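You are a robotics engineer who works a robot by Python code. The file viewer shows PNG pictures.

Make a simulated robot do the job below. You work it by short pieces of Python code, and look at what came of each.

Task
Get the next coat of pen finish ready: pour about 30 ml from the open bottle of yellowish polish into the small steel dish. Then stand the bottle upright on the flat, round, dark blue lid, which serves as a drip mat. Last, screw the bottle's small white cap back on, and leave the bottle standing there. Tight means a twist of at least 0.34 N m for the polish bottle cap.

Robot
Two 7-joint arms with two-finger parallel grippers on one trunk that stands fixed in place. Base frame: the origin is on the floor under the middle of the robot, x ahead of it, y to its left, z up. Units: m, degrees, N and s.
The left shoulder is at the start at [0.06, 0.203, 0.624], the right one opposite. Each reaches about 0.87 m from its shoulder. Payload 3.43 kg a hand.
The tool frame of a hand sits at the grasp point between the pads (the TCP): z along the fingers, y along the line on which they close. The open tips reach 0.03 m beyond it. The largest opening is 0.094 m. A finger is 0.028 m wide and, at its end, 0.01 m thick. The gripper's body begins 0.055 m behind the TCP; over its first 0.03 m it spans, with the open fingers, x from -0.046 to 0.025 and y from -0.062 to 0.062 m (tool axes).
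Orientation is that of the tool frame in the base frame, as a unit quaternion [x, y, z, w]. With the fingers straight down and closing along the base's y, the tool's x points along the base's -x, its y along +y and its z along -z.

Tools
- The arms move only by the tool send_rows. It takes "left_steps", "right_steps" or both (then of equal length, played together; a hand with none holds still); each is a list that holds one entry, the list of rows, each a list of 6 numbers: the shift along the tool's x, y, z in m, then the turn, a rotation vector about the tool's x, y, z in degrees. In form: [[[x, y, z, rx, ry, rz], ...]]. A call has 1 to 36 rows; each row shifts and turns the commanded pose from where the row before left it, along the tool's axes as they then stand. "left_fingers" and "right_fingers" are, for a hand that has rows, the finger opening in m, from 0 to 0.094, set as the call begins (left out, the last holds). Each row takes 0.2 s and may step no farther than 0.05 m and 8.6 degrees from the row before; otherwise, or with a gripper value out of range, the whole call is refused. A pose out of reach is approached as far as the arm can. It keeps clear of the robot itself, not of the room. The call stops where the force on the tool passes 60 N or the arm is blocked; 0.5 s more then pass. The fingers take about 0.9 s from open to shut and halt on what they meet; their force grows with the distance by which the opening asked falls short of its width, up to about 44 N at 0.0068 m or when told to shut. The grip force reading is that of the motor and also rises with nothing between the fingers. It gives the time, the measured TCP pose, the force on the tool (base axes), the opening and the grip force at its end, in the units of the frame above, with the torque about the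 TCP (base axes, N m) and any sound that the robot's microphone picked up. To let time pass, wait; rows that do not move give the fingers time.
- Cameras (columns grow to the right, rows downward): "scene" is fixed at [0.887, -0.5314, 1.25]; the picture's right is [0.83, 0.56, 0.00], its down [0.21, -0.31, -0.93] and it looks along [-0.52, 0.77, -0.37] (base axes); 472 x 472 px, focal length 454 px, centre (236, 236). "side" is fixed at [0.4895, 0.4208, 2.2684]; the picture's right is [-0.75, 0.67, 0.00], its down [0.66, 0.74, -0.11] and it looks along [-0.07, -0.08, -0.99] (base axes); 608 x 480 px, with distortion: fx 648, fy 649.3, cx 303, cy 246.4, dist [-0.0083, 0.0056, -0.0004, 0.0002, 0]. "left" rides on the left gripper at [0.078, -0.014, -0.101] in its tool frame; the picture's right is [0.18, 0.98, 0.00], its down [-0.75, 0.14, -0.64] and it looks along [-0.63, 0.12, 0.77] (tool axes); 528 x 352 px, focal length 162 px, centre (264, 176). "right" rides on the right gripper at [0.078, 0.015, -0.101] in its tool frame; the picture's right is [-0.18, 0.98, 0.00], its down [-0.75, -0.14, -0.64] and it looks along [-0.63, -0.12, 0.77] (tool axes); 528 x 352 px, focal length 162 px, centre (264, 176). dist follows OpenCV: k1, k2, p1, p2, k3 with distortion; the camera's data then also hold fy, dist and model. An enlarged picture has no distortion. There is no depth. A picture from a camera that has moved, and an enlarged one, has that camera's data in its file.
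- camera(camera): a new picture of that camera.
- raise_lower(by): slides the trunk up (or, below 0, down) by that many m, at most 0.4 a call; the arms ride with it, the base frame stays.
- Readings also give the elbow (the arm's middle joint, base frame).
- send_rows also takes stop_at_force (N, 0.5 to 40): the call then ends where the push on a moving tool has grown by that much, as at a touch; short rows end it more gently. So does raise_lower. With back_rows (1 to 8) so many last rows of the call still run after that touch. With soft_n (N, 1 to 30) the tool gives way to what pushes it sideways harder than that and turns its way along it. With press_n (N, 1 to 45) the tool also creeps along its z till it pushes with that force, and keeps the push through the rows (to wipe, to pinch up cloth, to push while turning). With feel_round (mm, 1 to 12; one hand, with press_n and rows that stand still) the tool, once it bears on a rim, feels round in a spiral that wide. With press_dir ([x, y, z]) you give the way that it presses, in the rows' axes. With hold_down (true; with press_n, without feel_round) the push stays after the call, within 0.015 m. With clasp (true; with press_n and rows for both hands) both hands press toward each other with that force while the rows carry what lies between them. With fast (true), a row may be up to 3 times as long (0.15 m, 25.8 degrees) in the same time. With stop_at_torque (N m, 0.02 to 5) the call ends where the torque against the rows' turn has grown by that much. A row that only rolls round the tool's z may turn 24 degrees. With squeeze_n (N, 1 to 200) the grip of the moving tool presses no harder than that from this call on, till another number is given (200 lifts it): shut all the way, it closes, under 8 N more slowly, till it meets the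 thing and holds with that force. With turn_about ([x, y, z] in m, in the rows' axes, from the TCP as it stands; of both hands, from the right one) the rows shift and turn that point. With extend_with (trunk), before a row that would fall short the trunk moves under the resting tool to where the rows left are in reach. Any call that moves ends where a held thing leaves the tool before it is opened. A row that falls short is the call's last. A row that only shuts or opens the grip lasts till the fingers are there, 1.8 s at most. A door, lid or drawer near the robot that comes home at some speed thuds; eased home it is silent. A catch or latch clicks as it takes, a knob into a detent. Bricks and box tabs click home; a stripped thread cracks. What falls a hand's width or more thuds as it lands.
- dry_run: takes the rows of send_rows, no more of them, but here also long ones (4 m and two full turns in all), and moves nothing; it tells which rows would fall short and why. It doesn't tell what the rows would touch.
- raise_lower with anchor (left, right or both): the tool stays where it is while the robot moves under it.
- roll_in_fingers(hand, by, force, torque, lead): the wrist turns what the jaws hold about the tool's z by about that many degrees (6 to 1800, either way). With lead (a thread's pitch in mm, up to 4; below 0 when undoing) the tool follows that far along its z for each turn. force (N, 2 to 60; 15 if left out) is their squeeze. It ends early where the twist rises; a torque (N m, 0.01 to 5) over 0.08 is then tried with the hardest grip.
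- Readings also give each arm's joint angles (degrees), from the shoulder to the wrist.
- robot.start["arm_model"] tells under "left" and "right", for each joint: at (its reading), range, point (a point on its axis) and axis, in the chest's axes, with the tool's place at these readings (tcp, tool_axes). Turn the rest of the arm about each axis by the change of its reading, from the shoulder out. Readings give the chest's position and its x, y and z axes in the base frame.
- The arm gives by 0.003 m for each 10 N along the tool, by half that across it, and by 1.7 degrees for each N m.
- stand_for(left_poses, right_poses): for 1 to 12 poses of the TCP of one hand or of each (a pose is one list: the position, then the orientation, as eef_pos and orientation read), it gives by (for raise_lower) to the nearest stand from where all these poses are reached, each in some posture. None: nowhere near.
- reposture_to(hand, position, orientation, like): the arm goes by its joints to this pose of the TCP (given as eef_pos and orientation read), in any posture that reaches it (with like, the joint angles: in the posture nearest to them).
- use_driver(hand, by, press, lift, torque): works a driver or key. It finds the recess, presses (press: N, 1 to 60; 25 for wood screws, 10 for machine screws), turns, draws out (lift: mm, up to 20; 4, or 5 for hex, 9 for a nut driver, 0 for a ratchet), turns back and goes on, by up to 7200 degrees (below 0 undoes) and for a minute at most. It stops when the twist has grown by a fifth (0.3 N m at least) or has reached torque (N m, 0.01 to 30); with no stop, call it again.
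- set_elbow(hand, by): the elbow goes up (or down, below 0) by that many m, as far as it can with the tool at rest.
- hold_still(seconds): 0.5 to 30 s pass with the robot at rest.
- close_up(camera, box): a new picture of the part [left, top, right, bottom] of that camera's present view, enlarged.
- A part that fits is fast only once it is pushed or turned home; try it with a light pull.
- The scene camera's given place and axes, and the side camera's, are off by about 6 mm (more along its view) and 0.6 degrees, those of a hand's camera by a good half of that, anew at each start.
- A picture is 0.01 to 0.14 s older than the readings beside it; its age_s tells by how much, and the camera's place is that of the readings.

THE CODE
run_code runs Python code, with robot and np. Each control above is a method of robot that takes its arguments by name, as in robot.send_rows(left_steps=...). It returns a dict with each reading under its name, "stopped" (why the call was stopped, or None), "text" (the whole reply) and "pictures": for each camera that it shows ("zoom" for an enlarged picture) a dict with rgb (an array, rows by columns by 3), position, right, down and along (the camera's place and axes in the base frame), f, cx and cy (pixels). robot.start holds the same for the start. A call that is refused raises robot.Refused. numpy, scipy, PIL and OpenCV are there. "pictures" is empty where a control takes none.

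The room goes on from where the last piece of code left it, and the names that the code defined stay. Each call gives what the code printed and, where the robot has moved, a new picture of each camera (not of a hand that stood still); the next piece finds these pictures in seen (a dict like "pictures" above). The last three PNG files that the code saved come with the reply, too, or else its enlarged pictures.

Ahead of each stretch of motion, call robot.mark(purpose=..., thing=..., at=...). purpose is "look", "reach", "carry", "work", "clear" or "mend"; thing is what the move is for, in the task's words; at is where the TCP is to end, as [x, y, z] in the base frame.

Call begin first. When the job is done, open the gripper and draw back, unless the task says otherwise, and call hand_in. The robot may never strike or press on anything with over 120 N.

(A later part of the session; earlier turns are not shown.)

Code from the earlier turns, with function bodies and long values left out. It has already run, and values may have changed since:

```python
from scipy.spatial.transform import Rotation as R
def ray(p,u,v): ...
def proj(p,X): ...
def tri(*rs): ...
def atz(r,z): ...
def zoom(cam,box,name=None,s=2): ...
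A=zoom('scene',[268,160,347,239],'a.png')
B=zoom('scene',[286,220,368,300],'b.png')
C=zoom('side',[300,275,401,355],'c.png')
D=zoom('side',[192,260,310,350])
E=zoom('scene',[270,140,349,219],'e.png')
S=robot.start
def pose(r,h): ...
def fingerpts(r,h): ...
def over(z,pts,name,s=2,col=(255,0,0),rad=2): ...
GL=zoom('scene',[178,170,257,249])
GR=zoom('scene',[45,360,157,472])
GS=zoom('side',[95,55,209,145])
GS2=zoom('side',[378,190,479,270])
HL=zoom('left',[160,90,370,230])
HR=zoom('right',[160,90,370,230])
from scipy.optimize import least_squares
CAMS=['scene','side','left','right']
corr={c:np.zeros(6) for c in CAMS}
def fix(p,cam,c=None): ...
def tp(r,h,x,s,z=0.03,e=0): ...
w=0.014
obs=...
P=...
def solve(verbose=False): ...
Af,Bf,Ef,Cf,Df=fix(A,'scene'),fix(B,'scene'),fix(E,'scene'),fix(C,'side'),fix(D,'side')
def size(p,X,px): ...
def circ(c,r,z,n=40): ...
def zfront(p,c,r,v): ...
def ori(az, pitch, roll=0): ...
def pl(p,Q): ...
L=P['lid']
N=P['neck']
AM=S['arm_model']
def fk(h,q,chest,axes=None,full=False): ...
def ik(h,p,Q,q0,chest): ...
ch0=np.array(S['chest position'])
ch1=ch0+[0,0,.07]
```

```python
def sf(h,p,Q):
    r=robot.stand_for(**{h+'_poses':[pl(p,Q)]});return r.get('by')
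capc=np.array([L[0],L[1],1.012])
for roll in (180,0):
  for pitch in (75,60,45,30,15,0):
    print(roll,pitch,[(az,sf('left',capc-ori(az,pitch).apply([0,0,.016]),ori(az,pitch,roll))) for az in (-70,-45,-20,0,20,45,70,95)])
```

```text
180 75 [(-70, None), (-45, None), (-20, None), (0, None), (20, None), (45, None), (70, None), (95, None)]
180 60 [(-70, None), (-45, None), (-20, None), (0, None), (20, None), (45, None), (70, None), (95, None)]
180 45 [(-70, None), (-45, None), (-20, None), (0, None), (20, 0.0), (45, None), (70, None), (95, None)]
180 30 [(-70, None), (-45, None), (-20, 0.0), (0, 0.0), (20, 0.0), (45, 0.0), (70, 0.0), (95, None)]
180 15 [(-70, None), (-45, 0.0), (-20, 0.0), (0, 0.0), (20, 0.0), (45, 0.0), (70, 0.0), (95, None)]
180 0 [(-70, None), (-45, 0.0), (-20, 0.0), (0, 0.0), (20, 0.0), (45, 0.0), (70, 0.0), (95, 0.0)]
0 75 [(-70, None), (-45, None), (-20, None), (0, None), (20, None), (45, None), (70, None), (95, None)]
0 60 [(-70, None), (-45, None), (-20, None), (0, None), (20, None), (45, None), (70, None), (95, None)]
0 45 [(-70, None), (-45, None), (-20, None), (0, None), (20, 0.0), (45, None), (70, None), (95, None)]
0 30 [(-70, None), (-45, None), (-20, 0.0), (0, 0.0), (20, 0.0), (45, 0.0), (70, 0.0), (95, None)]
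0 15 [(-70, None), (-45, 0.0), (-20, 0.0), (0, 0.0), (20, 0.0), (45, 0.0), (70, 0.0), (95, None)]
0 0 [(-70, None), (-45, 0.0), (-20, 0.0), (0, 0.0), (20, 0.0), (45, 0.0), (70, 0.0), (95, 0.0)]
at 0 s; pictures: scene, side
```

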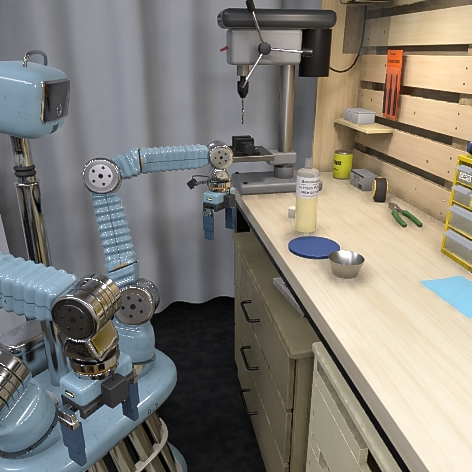

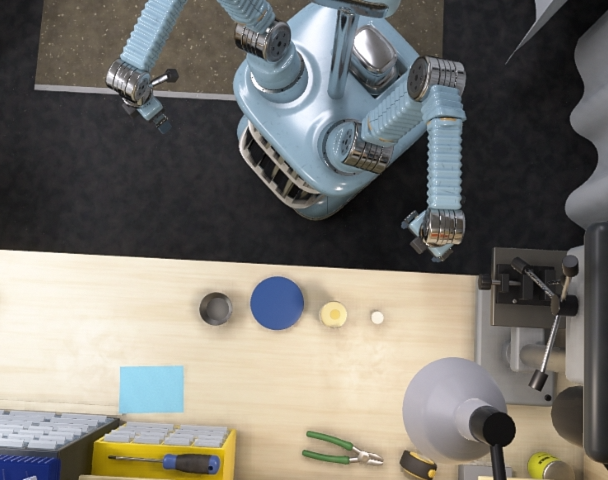

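```python
for q4 in (2,10,20,30,40,60):
    _,_,pts=fk('left',[0,0,0,q4,0,0,0],ch0,full=True);print(q4,np.linalg.norm(pts[5]-pts[1]))
print(fk('left',[0,0,0,2,0,0,0],ch0,full=True)[2])
def rel(p0,Q0,p1,Q1):
    return [float(v) for v in list(Q0.inv().apply(np.array(p1)-p0))+list(np.degrees((Q0.inv()*Q1).as_rotvec()))]
pL,QL=pose(S,'left');pR,QR=pose(S,'right')
for pitch in (90,60):
    Q=ori(20,pitch,180)
    d=robot.dry_run(left_steps=[[rel(pL,QL,capc-Q.apply([0,0,.016]),Q)]]);print(d['text'])
Q=ori(60,0,0)
d=robot.dry_run(right_steps=[[rel(pR,QR,[N[0],N[1],.9],Q)]]);print(d['text']);print(d.keys())
```

```text
2 0.6612580912653879
10 0.663941787011892
20 0.6627545573427714
30 0.6565310852538178
40 0.6453189560046673
60 0.6083093785156786
[[0.0614 0.1469 0.4726]
 [0.0613 0.2024 0.6246]
 [0.0614 0.2377 0.7214]
 [0.0978 0.3201 0.947 ]
 [0.0649 0.3553 1.0435]
 [0.0723 0.4291 1.2457]
 [0.0748 0.4531 1.3115]]
left hand would fall short: row 1 (row 1: joint 6 at its end (1 is at the shoulder); short by 0.185 m and 9.0 degrees; no clear posture reaches the last pose from here; with extend_with the robot looks for a place from which the rows are in reach)
left hand would fall short: row 1 (row 1: joint 6 at its end (1 is at the shoulder); short by 0.03 m and 2.0 degrees; the last pose is in reach with the trunk moved by 0.05 m; with extend_with the robot looks for a place from which the rows are in reach)
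every row is in reach
dict_keys(['stopped', 'text', 'every row is in reach', 'pictures'])
at 0 s; pictures: scene, side
```

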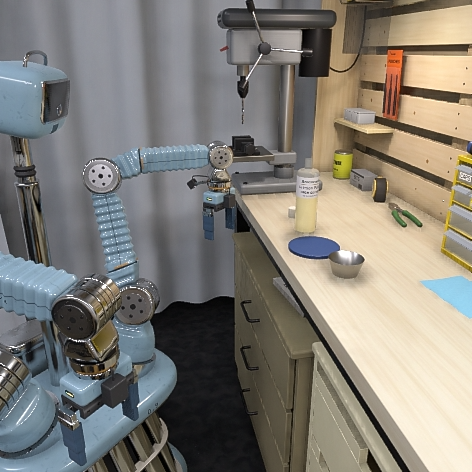

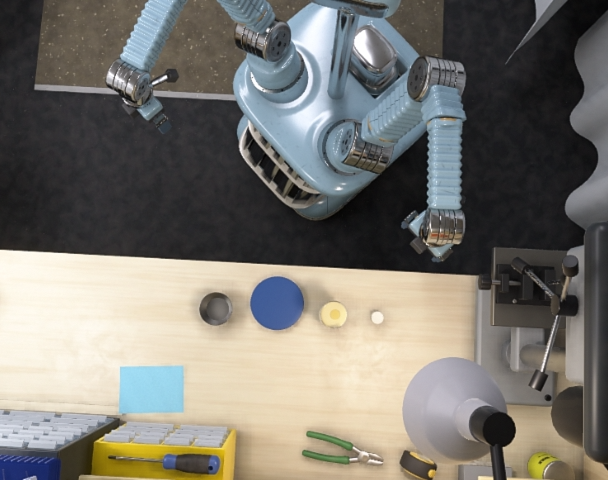

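```python
for pitch in (45,38,30,20):
    Q=ori(20,pitch,180);q20,e=ik('left',capc-Q.apply([0,0,.016]),Q,np.array([20,20,-10,60,-20,70,-10.]),ch1)
    print('pitch',pitch,q20.round(0),round(e,2))
    for seq in ((35,50,65,80,95),(5,-10,-25,-40,-55)):
        q=q20
        for az in seq:
            Q=ori(az,pitch,180);q,e=ik('left',capc-Q.apply([0,0,.016]),Q,q,ch1)
            if abs(az-20)>40: print('  ',az,q.round(0),round(e,2))
def chain(p0,Q0,poses):
    rows=[]
    for p,Q in poses: rows.append(rel(p0,Q0,p,Q));p0,Q0=np.array(p),Q
    return rows
def sim(h,q,p0,Q0,poses,chest,n=8):
    for p,Q in poses:
        p=np.array(p)
        for t in np.linspace(0,1,n+1)[1:]:
            q,e=ik(h,p0+(p-p0)*t,Q0*R.from_rotvec((Q0.inv()*Q).as_rotvec()*t),q,chest)
        print('   ',q.round(0),round(e,2),fk(h,q,chest,full=True)[2][3].round(2));p0,Q0=p,Q
    return q
for az in (55,70):
    Qg=ori(az,5);g=np.array([N[0],N[1],.895]);pre=g-Qg.apply([0,0,.12])
    rest=[(pre,Qg),(g,Qg),([.5,.345,.935],ori(60,0)),([.5,.345,.925],ori(60,0,88)),([L[0],L[1],.9],ori(75,5))]
    short=rest
    long_=[(pR*.67+pre*.33,ori(az/3,62,120)),(pR*.33+pre*.67,ori(2*az/3,33,60))]+rest
    for nm,ps in (('short',short),('long',long_)):
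        print(az,nm,robot.dry_run(right_steps=[chain(pR,QR,ps)])['text'])
        sim('right',np.array(S['right_joint angles']),pR+[0,0,.07],QR,ps,ch1)
```

```text
pitch 45 [  3.  -4.  14.  75. -38.  70.  23.] 0.01
   65 [ -9.  12.  16.  62. -69. 101.  68.] 0.0
   80 [-13.  21.  13.  50. -75. 112.  75.] 0.01
   95 [-30.  34. -31.  31. -55. 115.  71.] 0.09
   -25 [  8.   0.  -1.  62.   8.  78. -40.] 0.01
   -40 [ 13.   7.  -1.  51.  18.  91. -55.] 0.01
   -55 [ 18.  19.   2.  31.  24. 109. -63.] 0.02
pitch 38 [  7.  -9.  16.  84. -40.  59.  27.] 0.02
   65 [ -4.  10.  24.  70. -76.  99.  73.] 0.0
   80 [ -9.  19.  21.  59. -82. 112.  79.] 0.01
   95 [-27.  30. -14.  42. -71. 115.  78.] 0.03
   -25 [  2.  -4.  -9.  70.  14.  70. -45.] 0.01
   -40 [  8.   4. -11.  59.  27.  85. -60.] 0.01
   -55 [ 15.  14.  -9.  42.  36. 103. -69.] 0.01
pitch 30 [ 13. -13.  19.  92. -43.  47.  31.] 0.02
   65 [  4.   9.  33.  78. -84.  97.  78.] 0.01
   80 [ -3.  18.  30.  67. -91. 112.  83.] 0.01
   95 [-25.  27.  -7.  51. -81. 115.  83.] 0.03
   -25 [-10.  -8. -21.  78.  20.  61. -50.] 0.01
   -40 [ -4.   0. -26.  67.  36.  79. -67.] 0.01
   -55 [  6.  11. -25.  52.  48.  99. -75.] 0.01
pitch 20 [ 25. -19.  26. 102. -47.  30.  37.] 0.03
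   65 [ 23.   9.  54.  87. -95.  98.  84.] 0.01
   80 [   8.   19.   44.   76. -103.  115.   86.] 0.01
   95 [-24.  25.  -4.  61. -90. 115.  88.] 0.03
   -25 [-42. -18. -43.  87.  12.  47. -47.] 0.01
   -40 [-69. -19. -69.  76.  16.  63. -58.] 0.02
   -55 [-97. -27. -85.  62.   9.  79. -58.] 0.02
55 short every row is in reach
    [-37.  43.  44.  97.  46. -39. 107.] 0.01 [ 0.25 -0.12  0.97]
    [-47.  61.  37.  65.  54. -29.  91.] 0.0 [ 0.26 -0.02  0.91]
    [-24.  51.  48.  79.  36. -18. 101.] 0.0 [ 0.31 -0.14  0.93]
    [-13.  71.  81.  81.  43. -34. 151.] 0.0 [ 0.37 -0.14  0.83]
    [-24.  55.  43.  71.  26.   5. 110.] 0.0 [ 0.32 -0.13  0.91]
55 long every row is in reach
    [-27.   4.  17. 119. -36.  50. -17.] 0.0 [ 0.11 -0.29  1.03]
    [-40.  16.  26. 114. -76.  36. -43.] 0.0 [ 0.15 -0.22  1.03]
    [ -52.   37.   23.   97. -136.   31.  -59.] 0.0 [ 0.2  -0.11  1.  ]
    [ -57.   57.   15.   65. -123.   20.  -74.] 0.0 [ 0.22 -0.01  0.93]
    [ -30.   47.   37.   79. -155.   15.  -60.] 0.0 [ 0.29 -0.13  0.95]
    [ -16.   63.   69.   81. -138.   28.  -15.] 0.0 [ 0.35 -0.14  0.87]
    [ -24.   55.   45.   71. -164.   -4.  -61.] 0.0 [ 0.32 -0.13  0.91]
70 short every row is in reach
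    [-65.  34.  -9.  96. 142.  20.  29.] 0.05 [ 0.16 -0.11  1.01]
    [-57.  55.   5.  64. 130.   7.  35.] 0.01 [ 0.22 -0.02  0.94]
    [-60.  42. -13.  79. 145.  18.  29.] 0.0 [ 0.2  -0.08  0.99]
    [-48.  42.   7.  81. 164.  16.  87.] 0.0 [ 0.23 -0.1   0.98]
    [-46.  47.   3.  71.  94.  23.  67.] 0.0 [ 0.25 -0.09  0.96]
70 long every row is in reach
    [-25.   4.  16. 118. -32.  48. -27.] 0.0 [ 0.11 -0.29  1.03]
    [-33.  15.  26. 114. -65.  23. -63.] 0.0 [ 0.15 -0.24  1.03]
    [ -30.   40.   41.   96. -159.   16.  -52.] 0.0 [ 0.26 -0.15  0.97]
    [ -48.   57.   24.   64. -153.    5.  -56.] 0.0 [ 0.26 -0.03  0.92]
    [ -32.   46.   33.   79. -159.   15.  -54.] 0.0 [ 0.28 -0.13  0.95]
    [ -17.   60.   65.   81. -139.   26.  -10.] 0.0 [ 0.34 -0.14  0.89]
    [ -24.   55.   45.   71. -164.   -4.  -61.] 0.0 [ 0.32 -0.13  0.91]
at 0 s; pictures: scene, side
```

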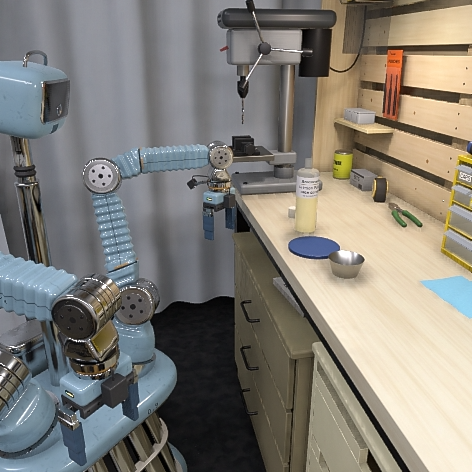

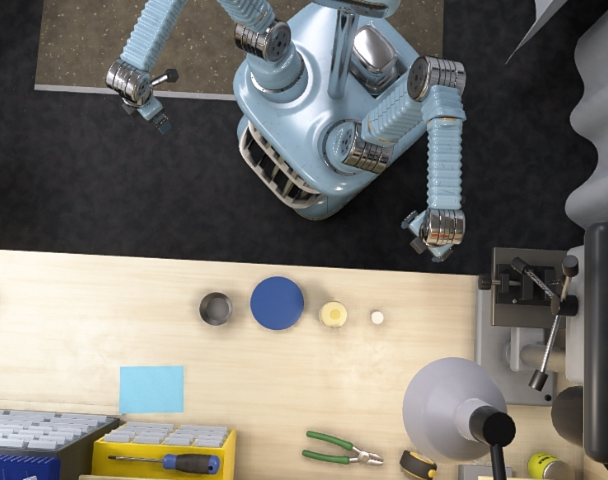

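```python
from scipy.interpolate import BPoly
def ease(t): return t*t*(3-2*t)
def slerp(Q0,Q1,t): return Q0*R.from_rotvec((Q0.inv()*Q1).as_rotvec()*t)
def bez(pts):
    b=BPoly(np.array(pts,float)[:,None,:],[0,1]);return lambda t:b(t)
def sample(fn,vmax=.04,wmax=8.,ramp=3,n=None):
    ts=np.linspace(0,1,401);ps=[fn(t) for t in ts]
    c=np.concatenate([[0],np.cumsum([max(np.linalg.norm(b[0]-a[0])/vmax,np.degrees((a[1].inv()*b[1]).magnitude())/wmax,1e-9) for a,b in zip(ps,ps[1:])])])
    wt=lambda n:np.array([min(1,(i+1)/(ramp+.5),(n-i)/(ramp+.5)) for i in range(n)])
    if n is None:
        n=1
        while wt(n).sum()<c[-1]: n+=1
    w=wt(n);return [fn(t) for t in np.interp(np.cumsum(w)/w.sum()*c[-1],c,ts)]
def show(r,hs=('left','right')):
    print('t',r.get('time_s'),'stopped',r['stopped'],{k:v for k,v in r.items() if not k.startswith(('left_','right_','chest axes','text','pictures','time_s','stopped'))})
    for h in hs: print(h,{k[len(h)+1:]:v for k,v in r.items() if k.startswith(h+'_')})
Qg=ori(76,0);g=np.array([N[0],N[1],.898]);zg=Qg.apply([0,0,1]);pre=g-zg*.085
robot.mark(purpose='reach',thing='bottle of polish',at=[float(v) for v in g])
r=robot.raise_lower(by=0.068);show(r)
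p0,Q0=pose(r,'right')
bz=bez([p0,p0+[-.03,.12,.11],pre-zg*.2+[0,0,.015],pre])
poses=sample(lambda t:(bz(t),slerp(Q0,Qg,1-(1-min(1,t/.9))**1.4)),vmax=.04,wmax=8.3,ramp=2)
rows=chain(p0,Q0,poses);print(len(rows))
for p,Q in poses[::3]: print(p,round(np.degrees((Q.inv()*Qg).magnitude())),round(p[0]*.69+p[1]*.72,3))
rest=[(g,Qg),([.484,.305,.935],ori(80,0)),([.484,.305,.915],ori(80,0,90)),([L[0],L[1],.905],ori(85,0))]
print(robot.dry_run(right_steps=[chain(p0,Q0,poses+rest)])['text'])
```

```text
t 1.4 stopped None {'trunk travel left (down, up)': [-0.247, 0.003], 'chest position': [0.0044, 0.004, 0.6918]}
left {'eef_pos': [0.1511, 0.4752, 0.8491], 'orientation': [0.0, 1.0, 0.0, 0.0], 'wrist_force': [-0.5, -1.1, 0.2], 'moment': [0.01, -0.01, 0.0], 'finger_gap': 0.0941, 'gripper_force': 0.1, 'joint angles': [34.2, -31.7, -9.1, 104.9, -19.4, 91.9, -45.7], 'elbow': [-0.0651, 0.2352, 1.008]}
right {'eef_pos': [0.4223, -0.2029, 0.793], 'orientation': [0.0, 1.0, -0.001, -0.001], 'wrist_force': [0.7, -0.3, 1.0], 'moment': [0.01, 0.0, 0.0], 'finger_gap': 0.0937, 'gripper_force': 0.2, 'joint angles': [-13.7, 3.2, 2.1, 102.5, -19.5, 80.2, 20.0], 'elbow': [0.1133, -0.3063, 1.0127]}
21
[ 0.4209 -0.197   0.7982] 125 0.149
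[ 0.4107 -0.1487  0.8313] 103 0.176
[ 0.4    -0.0821  0.8603] 79 0.217
[0.3908 0.001  0.8826] 55 0.27
[0.3852 0.1038 0.8975] 32 0.34
[0.3872 0.2183 0.9034] 11 0.424
[0.4005 0.3321 0.9009] 0 0.515
every row is in reach
at 1 s; pictures: scene, right, left, side
```

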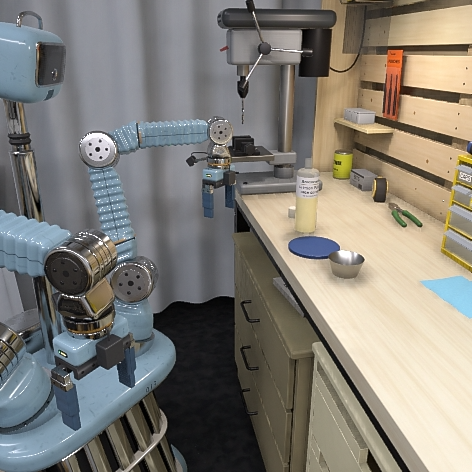

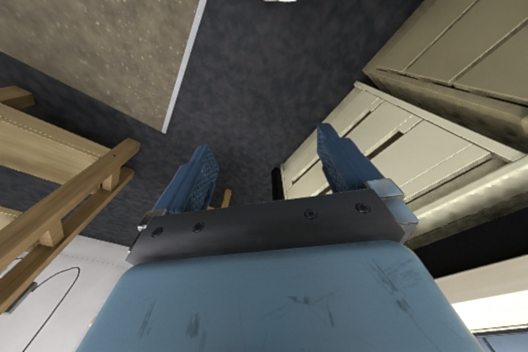

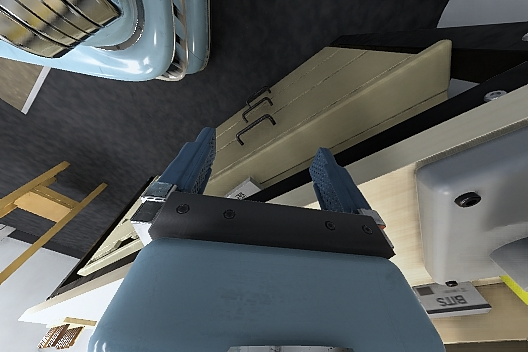

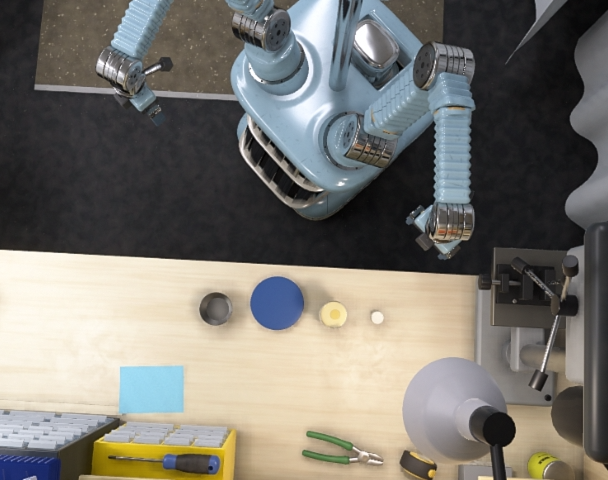

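```python
r=robot.send_rows(right_steps=[rows],right_fingers=0.094);show(r,['right'])
rpre=r
H1=zoom('right',[114,0,414,200]);H1f=fix(H1,'right')
over(H1f,np.concatenate([fingerpts(r,'right'),circ(N,.0275,.833),circ(N,.0275,.9217),circ(L,.0588,.8366),circ(P['cap'],.0135,.856,16)]),'h1.png',rad=1)
S1=zoom('scene',[240,150,340,250]);over(fix(S1,'scene'),fingerpts(r,'right'),'s1.png')
T1=zoom('side',[270,250,384,340]);over(fix(T1,'side'),fingerpts(r,'right'),'t1.png')
```

```text
t 6.1 stopped None {"right joints allow a turn about the tool's z of": [190.0, -260.0], 'trunk travel left (down, up)': [-0.247, 0.003], 'chest position': [0.004, 0.0044, 0.6913]}
right {'eef_pos': [0.4086, 0.3763, 0.9], 'orientation': [0.556, 0.436, 0.557, -0.437], 'wrist_force': [-0.4, 0.1, -1.3], 'moment': [0.01, -0.01, -0.03], 'finger_gap': 0.0937, 'gripper_force': 0.1, 'joint angles': [-45.3, 40.3, 14.7, 89.7, 138.3, 21.9, 18.9], 'elbow': [0.2287, -0.1101, 0.9803]}
at 6 s; pictures: scene, right, side, h1.png, s1.png, t1.png
```

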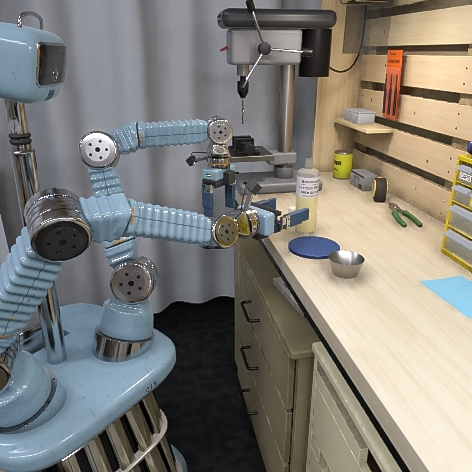

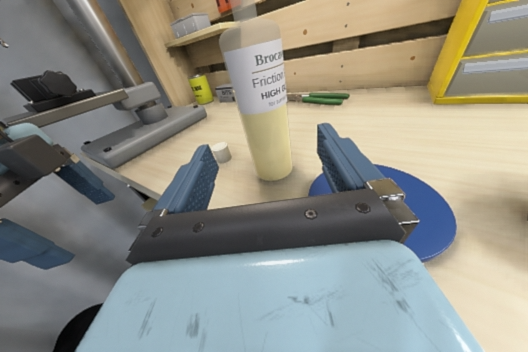

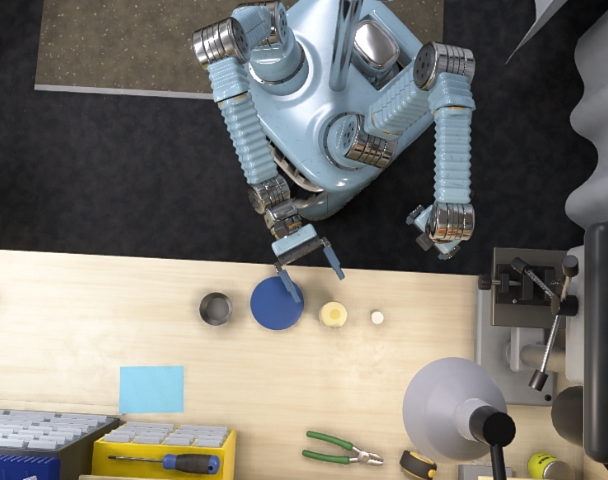

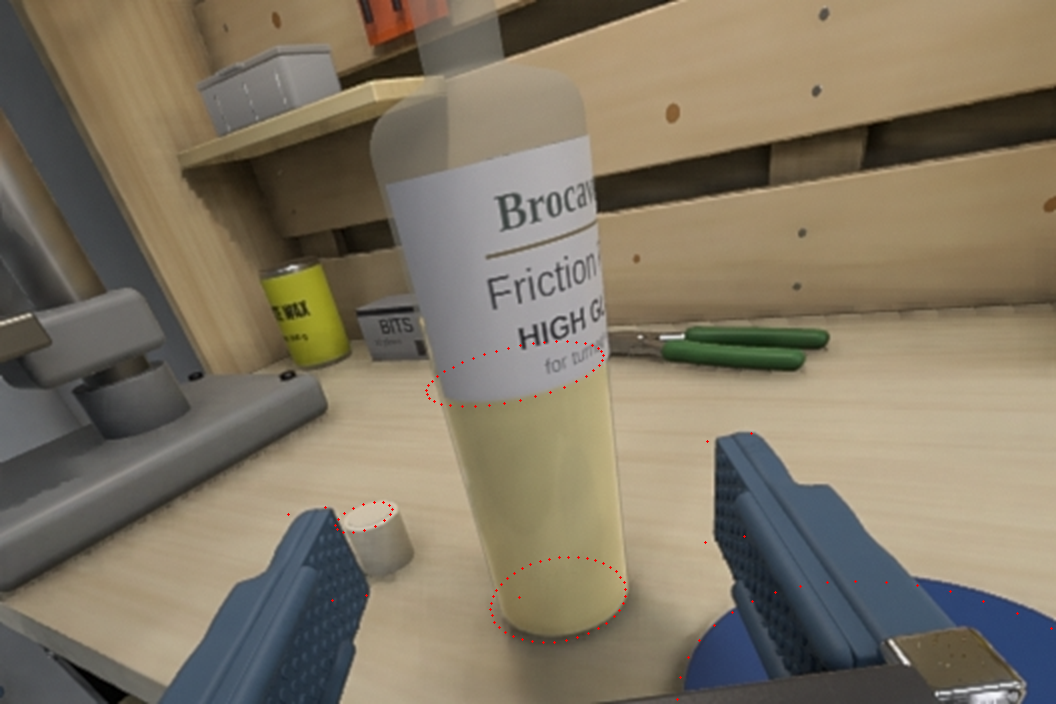

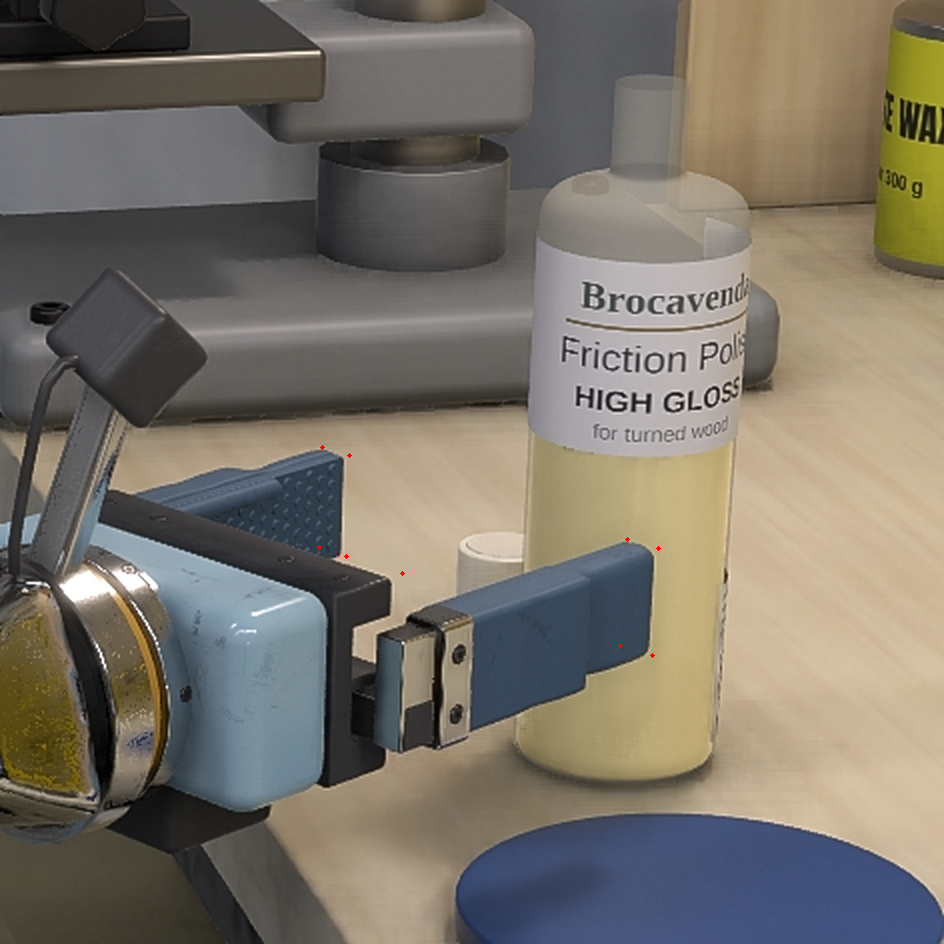

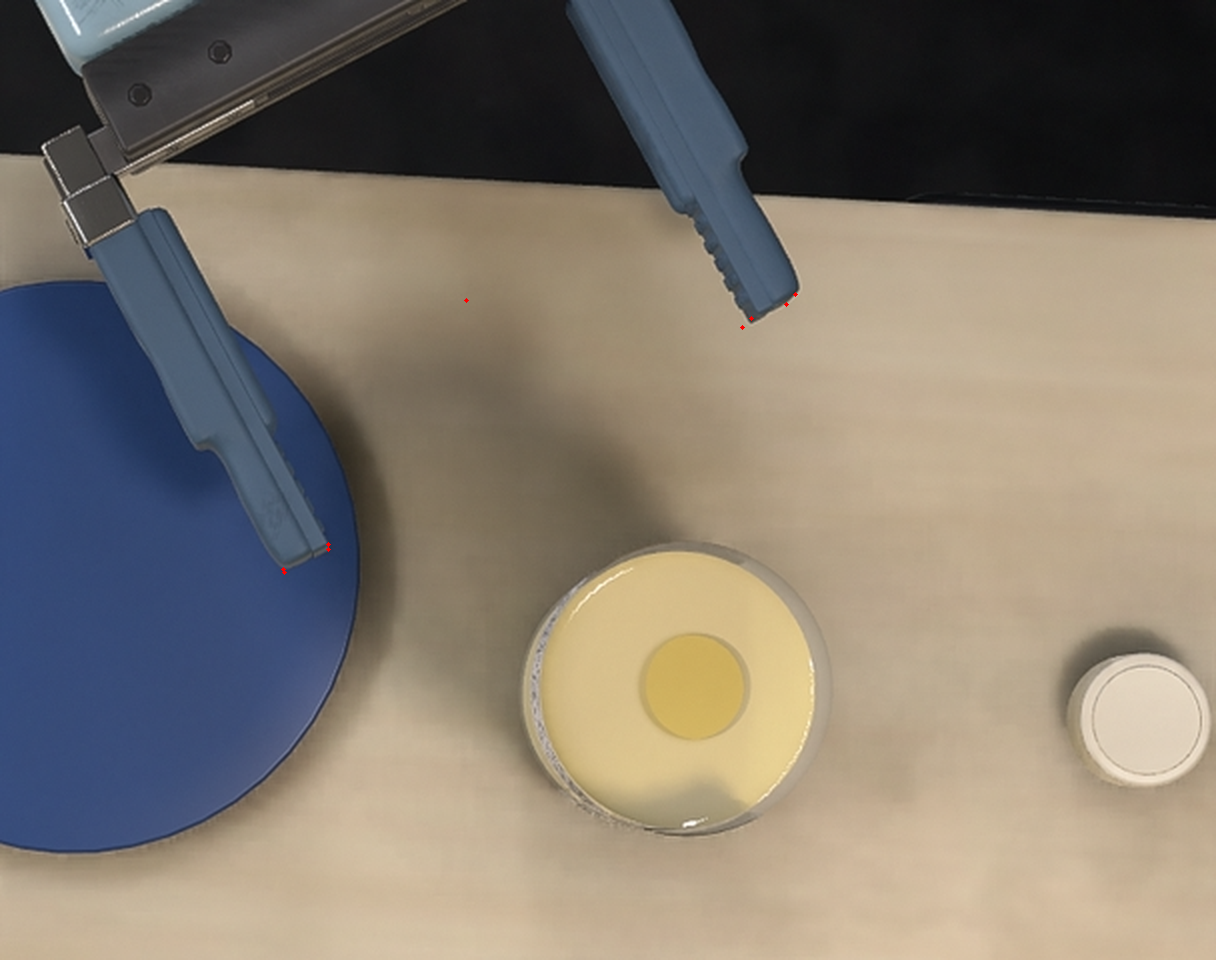

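```python
obs+=[('scene',S1,tp(rpre,'right',w,-1),343,457,.0007),('scene',S1,tp(rpre,'right',-w,-1),340,555,.0007),
      ('side',T1,tp(rpre,'right',w,1),330,546,.0005),('side',T1,tp(rpre,'right',w,-1),754,319,.0006),('right',H1,'cap',370,514,.001)]
solve()
N=P['neck'];L=P['lid']
H2=zoom('right',[195,45,285,125]);H2f=fix(H2,'right')
v=N-H2f['position'];v[2]=0;dd=np.linalg.norm(v);v/=dd;a=np.arcsin(.0275/dd);lf=np.array([-v[1],v[0],0])
edge=N+.0275*(lf*np.cos(a)-v*np.sin(a))+lf*.004
over(H2f,[[edge[0],edge[1],z] for z in np.arange(.91,.981,.01)],'h2.png')
def rad(h):  # inner radius by height over the bottle's bottom
    Ri=.0267;rn=.009
    return np.where(h<.145,Ri,np.where(h<.160,rn+(Ri-rn)*np.sqrt(np.clip(1-((h-.145)/.015)**2,0,1)),rn))
HB=.1825
def held(tilt,head=0):
    h=np.linspace(.002,HB,2000);rr=rad(h);t=np.radians(tilt)
    zl=HB*np.cos(t)-.009*np.sin(t)+head
    s=np.clip((zl-h*np.cos(t))/np.sin(t)/rr,-1,1)
    return (rr**2*(np.arcsin(s)+s*np.sqrt(1-s*s)+np.pi/2)).mean()*(HB-.002)*1e6
for lv in (.092,.1,.11,.12): print(lv,np.pi*.0267**2*(lv-.002)*1e6)
print([(t,round(held(t))) for t in range(72,91)])
```

```text
scene [ 3.1  2.5 -5. ] [-0.05  0.09  0.13]
side [ 0.3 -0.4  2.6] [-0.04  0.31  0.17]
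left [-2.9  0.4 -1.2] [-0.02 -0.06 -0.01]
right [1.7 0.5 4.4] [-0.08 -0.07 -0.08]
cap [0.361  0.5299 0.8562] [0.5 0.7 0.9]
dish [0.6081 0.2831 0.8639] [0.6 0.7 1.3]
lid [0.5024 0.3607 0.8368] [0.6 0.6 1.2]
neck [0.4316 0.4591 1.0128] [0.5 0.6 0.8]
0.092 201.56489881358652
0.1 219.48177870812756
0.11 241.87787857630383
0.12 264.2739784444801
[(72, 306), (73, 301), (74, 296), (75, 290), (76, 283), (77, 276), (78, 267), (79, 256), (80, 244), (81, 230), (82, 217), (83, 202), (84, 188), (85, 173), (86, 158), (87, 143), (88, 128), (89, 114), (90, 99)]
at 6 s; pictures: h2.png
```

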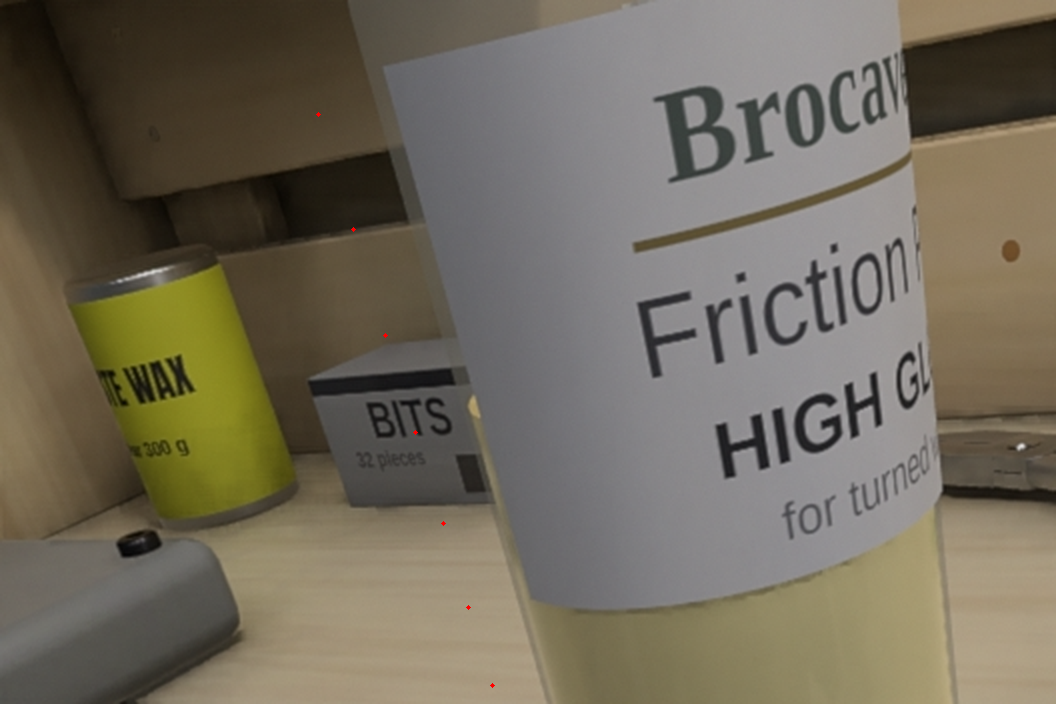

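```python
def line(p0,Q0,p1,Q1,**k):
    p1=np.array(p1,float);return sample(lambda t:(p0+(p1-p0)*t,slerp(Q0,Q1,t)),**k)
g=np.array([N[0],N[1],.898])+zg*.006
robot.mark(purpose='reach',thing='bottle of polish',at=[float(v) for v in g])
p0,Q0=pose(rpre,'right')
r=robot.send_rows(right_steps=[chain(p0,Q0,line(p0,Q0,g,Qg,vmax=.025,ramp=2))]);show(r,['right'])
r0=r
r=robot.send_rows(right_steps=[[[0]*6]],right_fingers=0.0,squeeze_n=32);show(r,['right'])
rg=r
S2=zoom('scene',[255,150,355,250],'s2.png')
T2=zoom('side',[270,250,384,340]);over(fix(T2,'side'),np.concatenate([fingerpts(r,'right'),circ(N,.0098,N[2],16)]),'t2.png')
```

```text
t 7.8 stopped None {"right joints allow a turn about the tool's z of": [200.0, -280.0], 'trunk travel left (down, up)': [-0.247, 0.003], 'chest position': [0.0042, 0.0046, 0.6913]}
right {'eef_pos': [0.4359, 0.4651, 0.8979], 'orientation': [0.556, 0.436, 0.556, -0.437], 'wrist_force': [-0.3, 0.1, 0.1], 'moment': [0.02, -0.02, -0.01], 'finger_gap': 0.0937, 'gripper_force': 0.0, 'joint angles': [-46.0, 58.0, 23.5, 63.4, 124.5, 9.9, 25.7], 'elbow': [0.2655, -0.0343, 0.9153]}
t 10.3 stopped None {"right joints allow a turn about the tool's z of": [200.0, -280.0], 'trunk travel left (down, up)': [-0.247, 0.003], 'chest position': [0.0042, 0.0046, 0.6913]}
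right {'eef_pos': [0.4335, 0.4626, 0.8972], 'orientation': [0.556, 0.436, 0.557, -0.436], 'wrist_force': [-0.1, -0.5, 0.0], 'mean force': [0.2, 0.04, 0.18], 'moment': [0.05, -0.05, -0.04], 'finger_gap': 0.0585, 'gripper_force': 26.7, 'joint angles': [-46.6, 57.3, 22.2, 64.3, 125.9, 10.6, 25.3], 'elbow': [0.2576, -0.0374, 0.9195]}
at 10 s; pictures: scene, right, side, s2.png, t2.png
```

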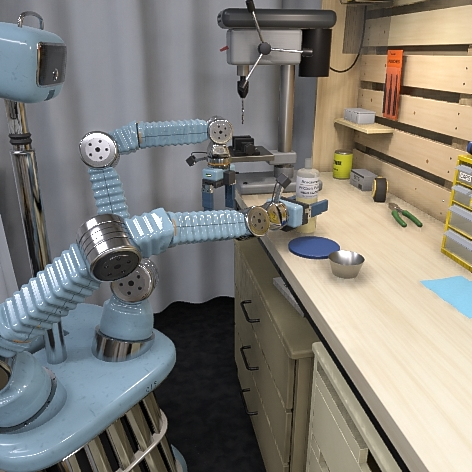

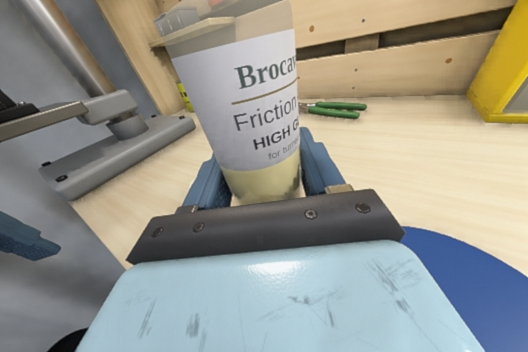

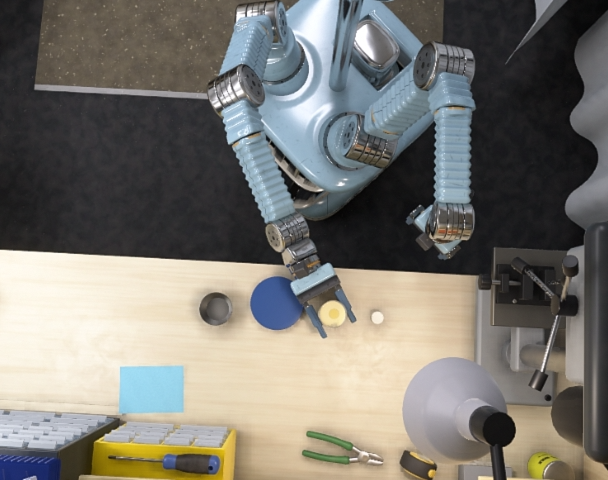

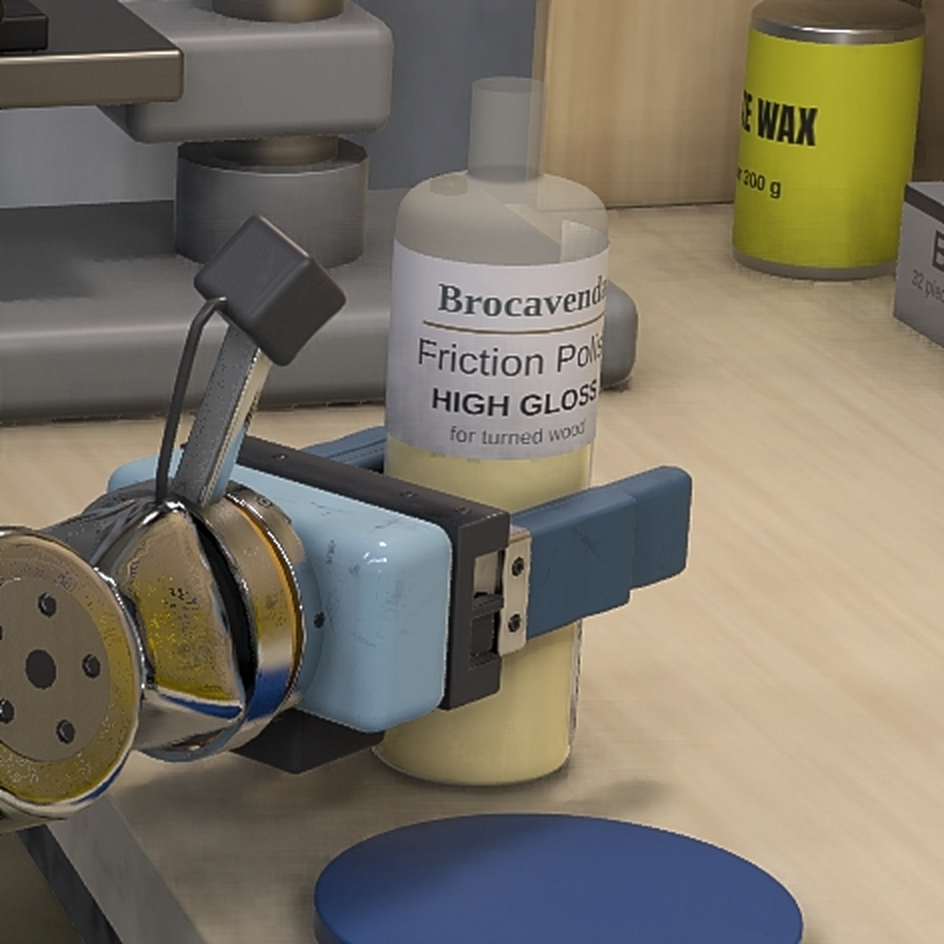

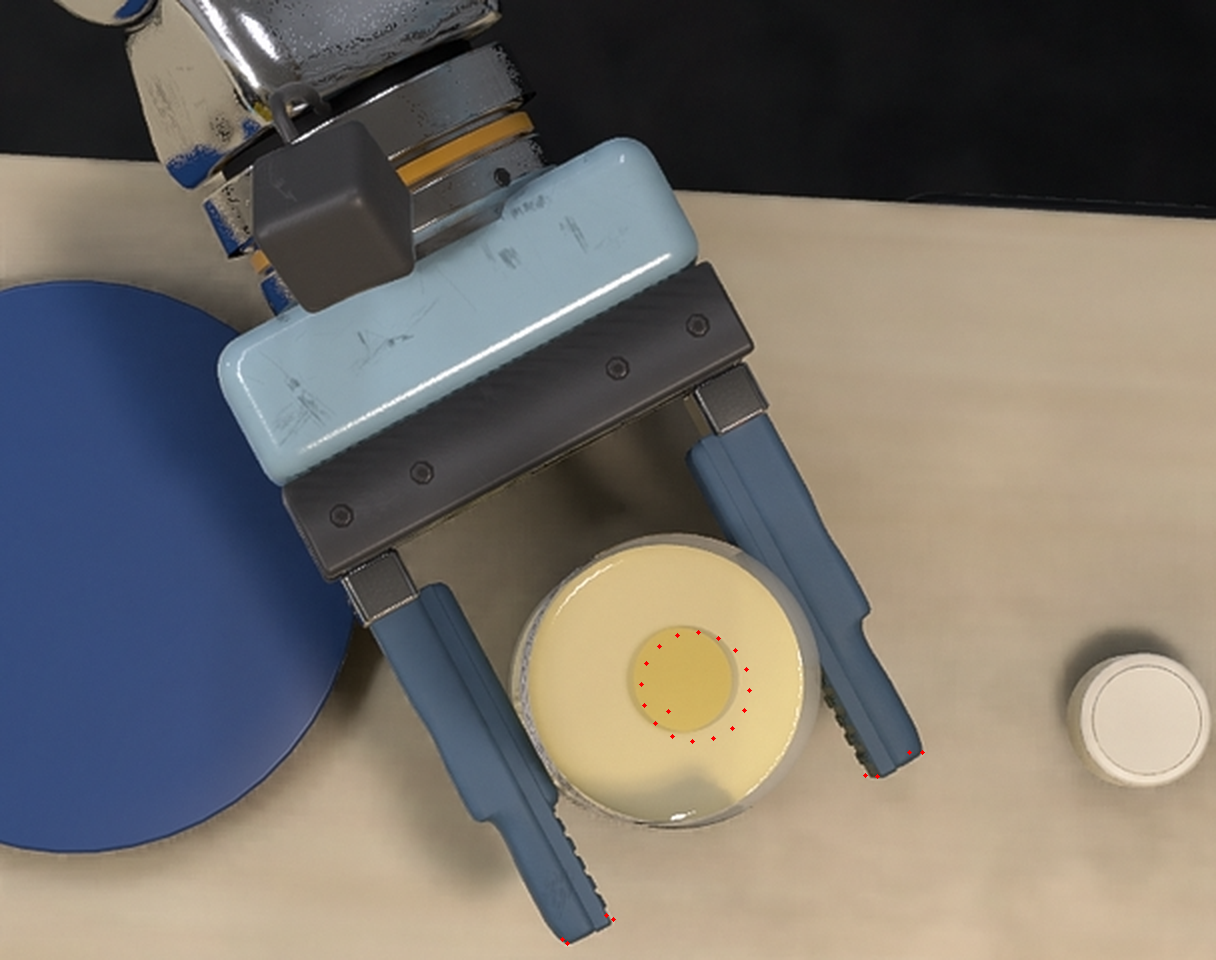

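```python
c=robot.camera(camera='side');print([k for k in c if k!='pictures'])
p0,Q0=pose(rg,'right')
nk=atz(ray(fix(T2,'side'),684/2,679/2),N[2]);neckT=Q0.inv().apply(nk-p0);axT=Q0.inv().apply([0,0,1]);print(neckT,axT)
lipT=neckT+[0,.009,0]
Dh=P['dish'];AZ=80
nd=np.array([np.sin(np.radians(AZ)),-np.cos(np.radians(AZ)),0])
pp=Dh-nd*.012-ori(AZ,0,82).apply(lipT);pp[2]=.896;print(pp,pp+ori(AZ,0,82).apply(lipT))
p1=pp+[0,0,.014]
bz=bez([p0,p0+[0,0,.06],p1+[0,0,.04],p1+[0,0,.025],p1])
def fn(t): return bz(t),ori(76.2+(AZ-76.2)*ease(t),0,68*np.clip((t-.3)/.7,0,1)**1.5)
poses=sample(fn,vmax=.018,wmax=5,ramp=4);print(len(poses))
for p,Q in poses[::2]:
    print(p,round(np.degrees(np.arccos(Q.apply(axT)[2]))),'corner',(p+Q.apply([-.067,.0275,0]))[2].round(3),'body',min((p+Q.apply(v))[2] for v in([-.046,.018,-.07],[-.025,.05,-.07])).round(3))
robot.mark(purpose='carry',thing='bottle of polish',at=[float(v) for v in p1])
r=robot.send_rows(right_steps=[chain(p0,Q0,poses)+[[0]*6]*2]);show(r,['right'])
def botpts(r):
    p,Q=pose(r,'right');t=np.linspace(0,2*np.pi,12,endpoint=False)
    return p+Q.apply(neckT+np.stack([0*t,.0098*np.cos(t),.0098*np.sin(t)],1))
S3=zoom('scene',[270,195,375,300]);over(fix(S3,'scene'),botpts(r),'s3.png',rad=1)
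T3=zoom('side',[192,260,310,350]);over(fix(T3,'side'),botpts(r),'t3.png',rad=1)
```

```text
['stopped', 'text', 'taken']
[ 0.1156  0.0002 -0.0058] [1.     0.0009 0.0011]
[0.4833 0.311  0.896 ] [0.5963 0.2851 0.903 ]
23
[0.4336 0.4624 0.901 ] 0 corner 0.834 body 0.855
[0.4363 0.4542 0.9179] 0 corner 0.851 body 0.872
[0.4451 0.4273 0.934 ] 0 corner 0.867 body 0.888
[0.4557 0.3951 0.9412] 2 corner 0.874 body 0.895
[0.4665 0.3623 0.9425] 9 corner 0.872 body 0.894
[0.4742 0.3389 0.9395] 19 corner 0.867 body 0.89
[0.4788 0.3248 0.9349] 28 corner 0.863 body 0.886
[0.4814 0.3168 0.9294] 38 corner 0.86 body 0.879
[0.4828 0.3127 0.9235] 48 corner 0.858 body 0.87
[0.4832 0.3113 0.9172] 57 corner 0.858 body 0.862
[0.4833 0.311  0.9122] 65 corner 0.859 body 0.856
[0.4833 0.311  0.91  ] 68 corner 0.859 body 0.854
t 16.0 stopped None {"right joints allow a turn about the tool's z of": [140.0, -250.0], 'trunk travel left (down, up)': [-0.247, 0.003], 'chest position': [0.0045, 0.0043, 0.6913]}
right {'eef_pos': [0.4813, 0.3117, 0.9119], 'orientation': [0.706, 0.073, 0.197, -0.676], 'wrist_force': [-0.1, -1.1, -2.6], 'mean force': [0.32, 0.26, -2.58], 'moment': [0.01, 0.03, -0.02], 'finger_gap': 0.0585, 'gripper_force': 25.5, 'joint angles': [-6.7, 56.7, 66.0, 84.9, 135.4, -2.8, 55.4], 'elbow': [0.347, -0.2002, 0.8812]}
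at 16 s; pictures: scene, right, side, s3.png, t3.png
```

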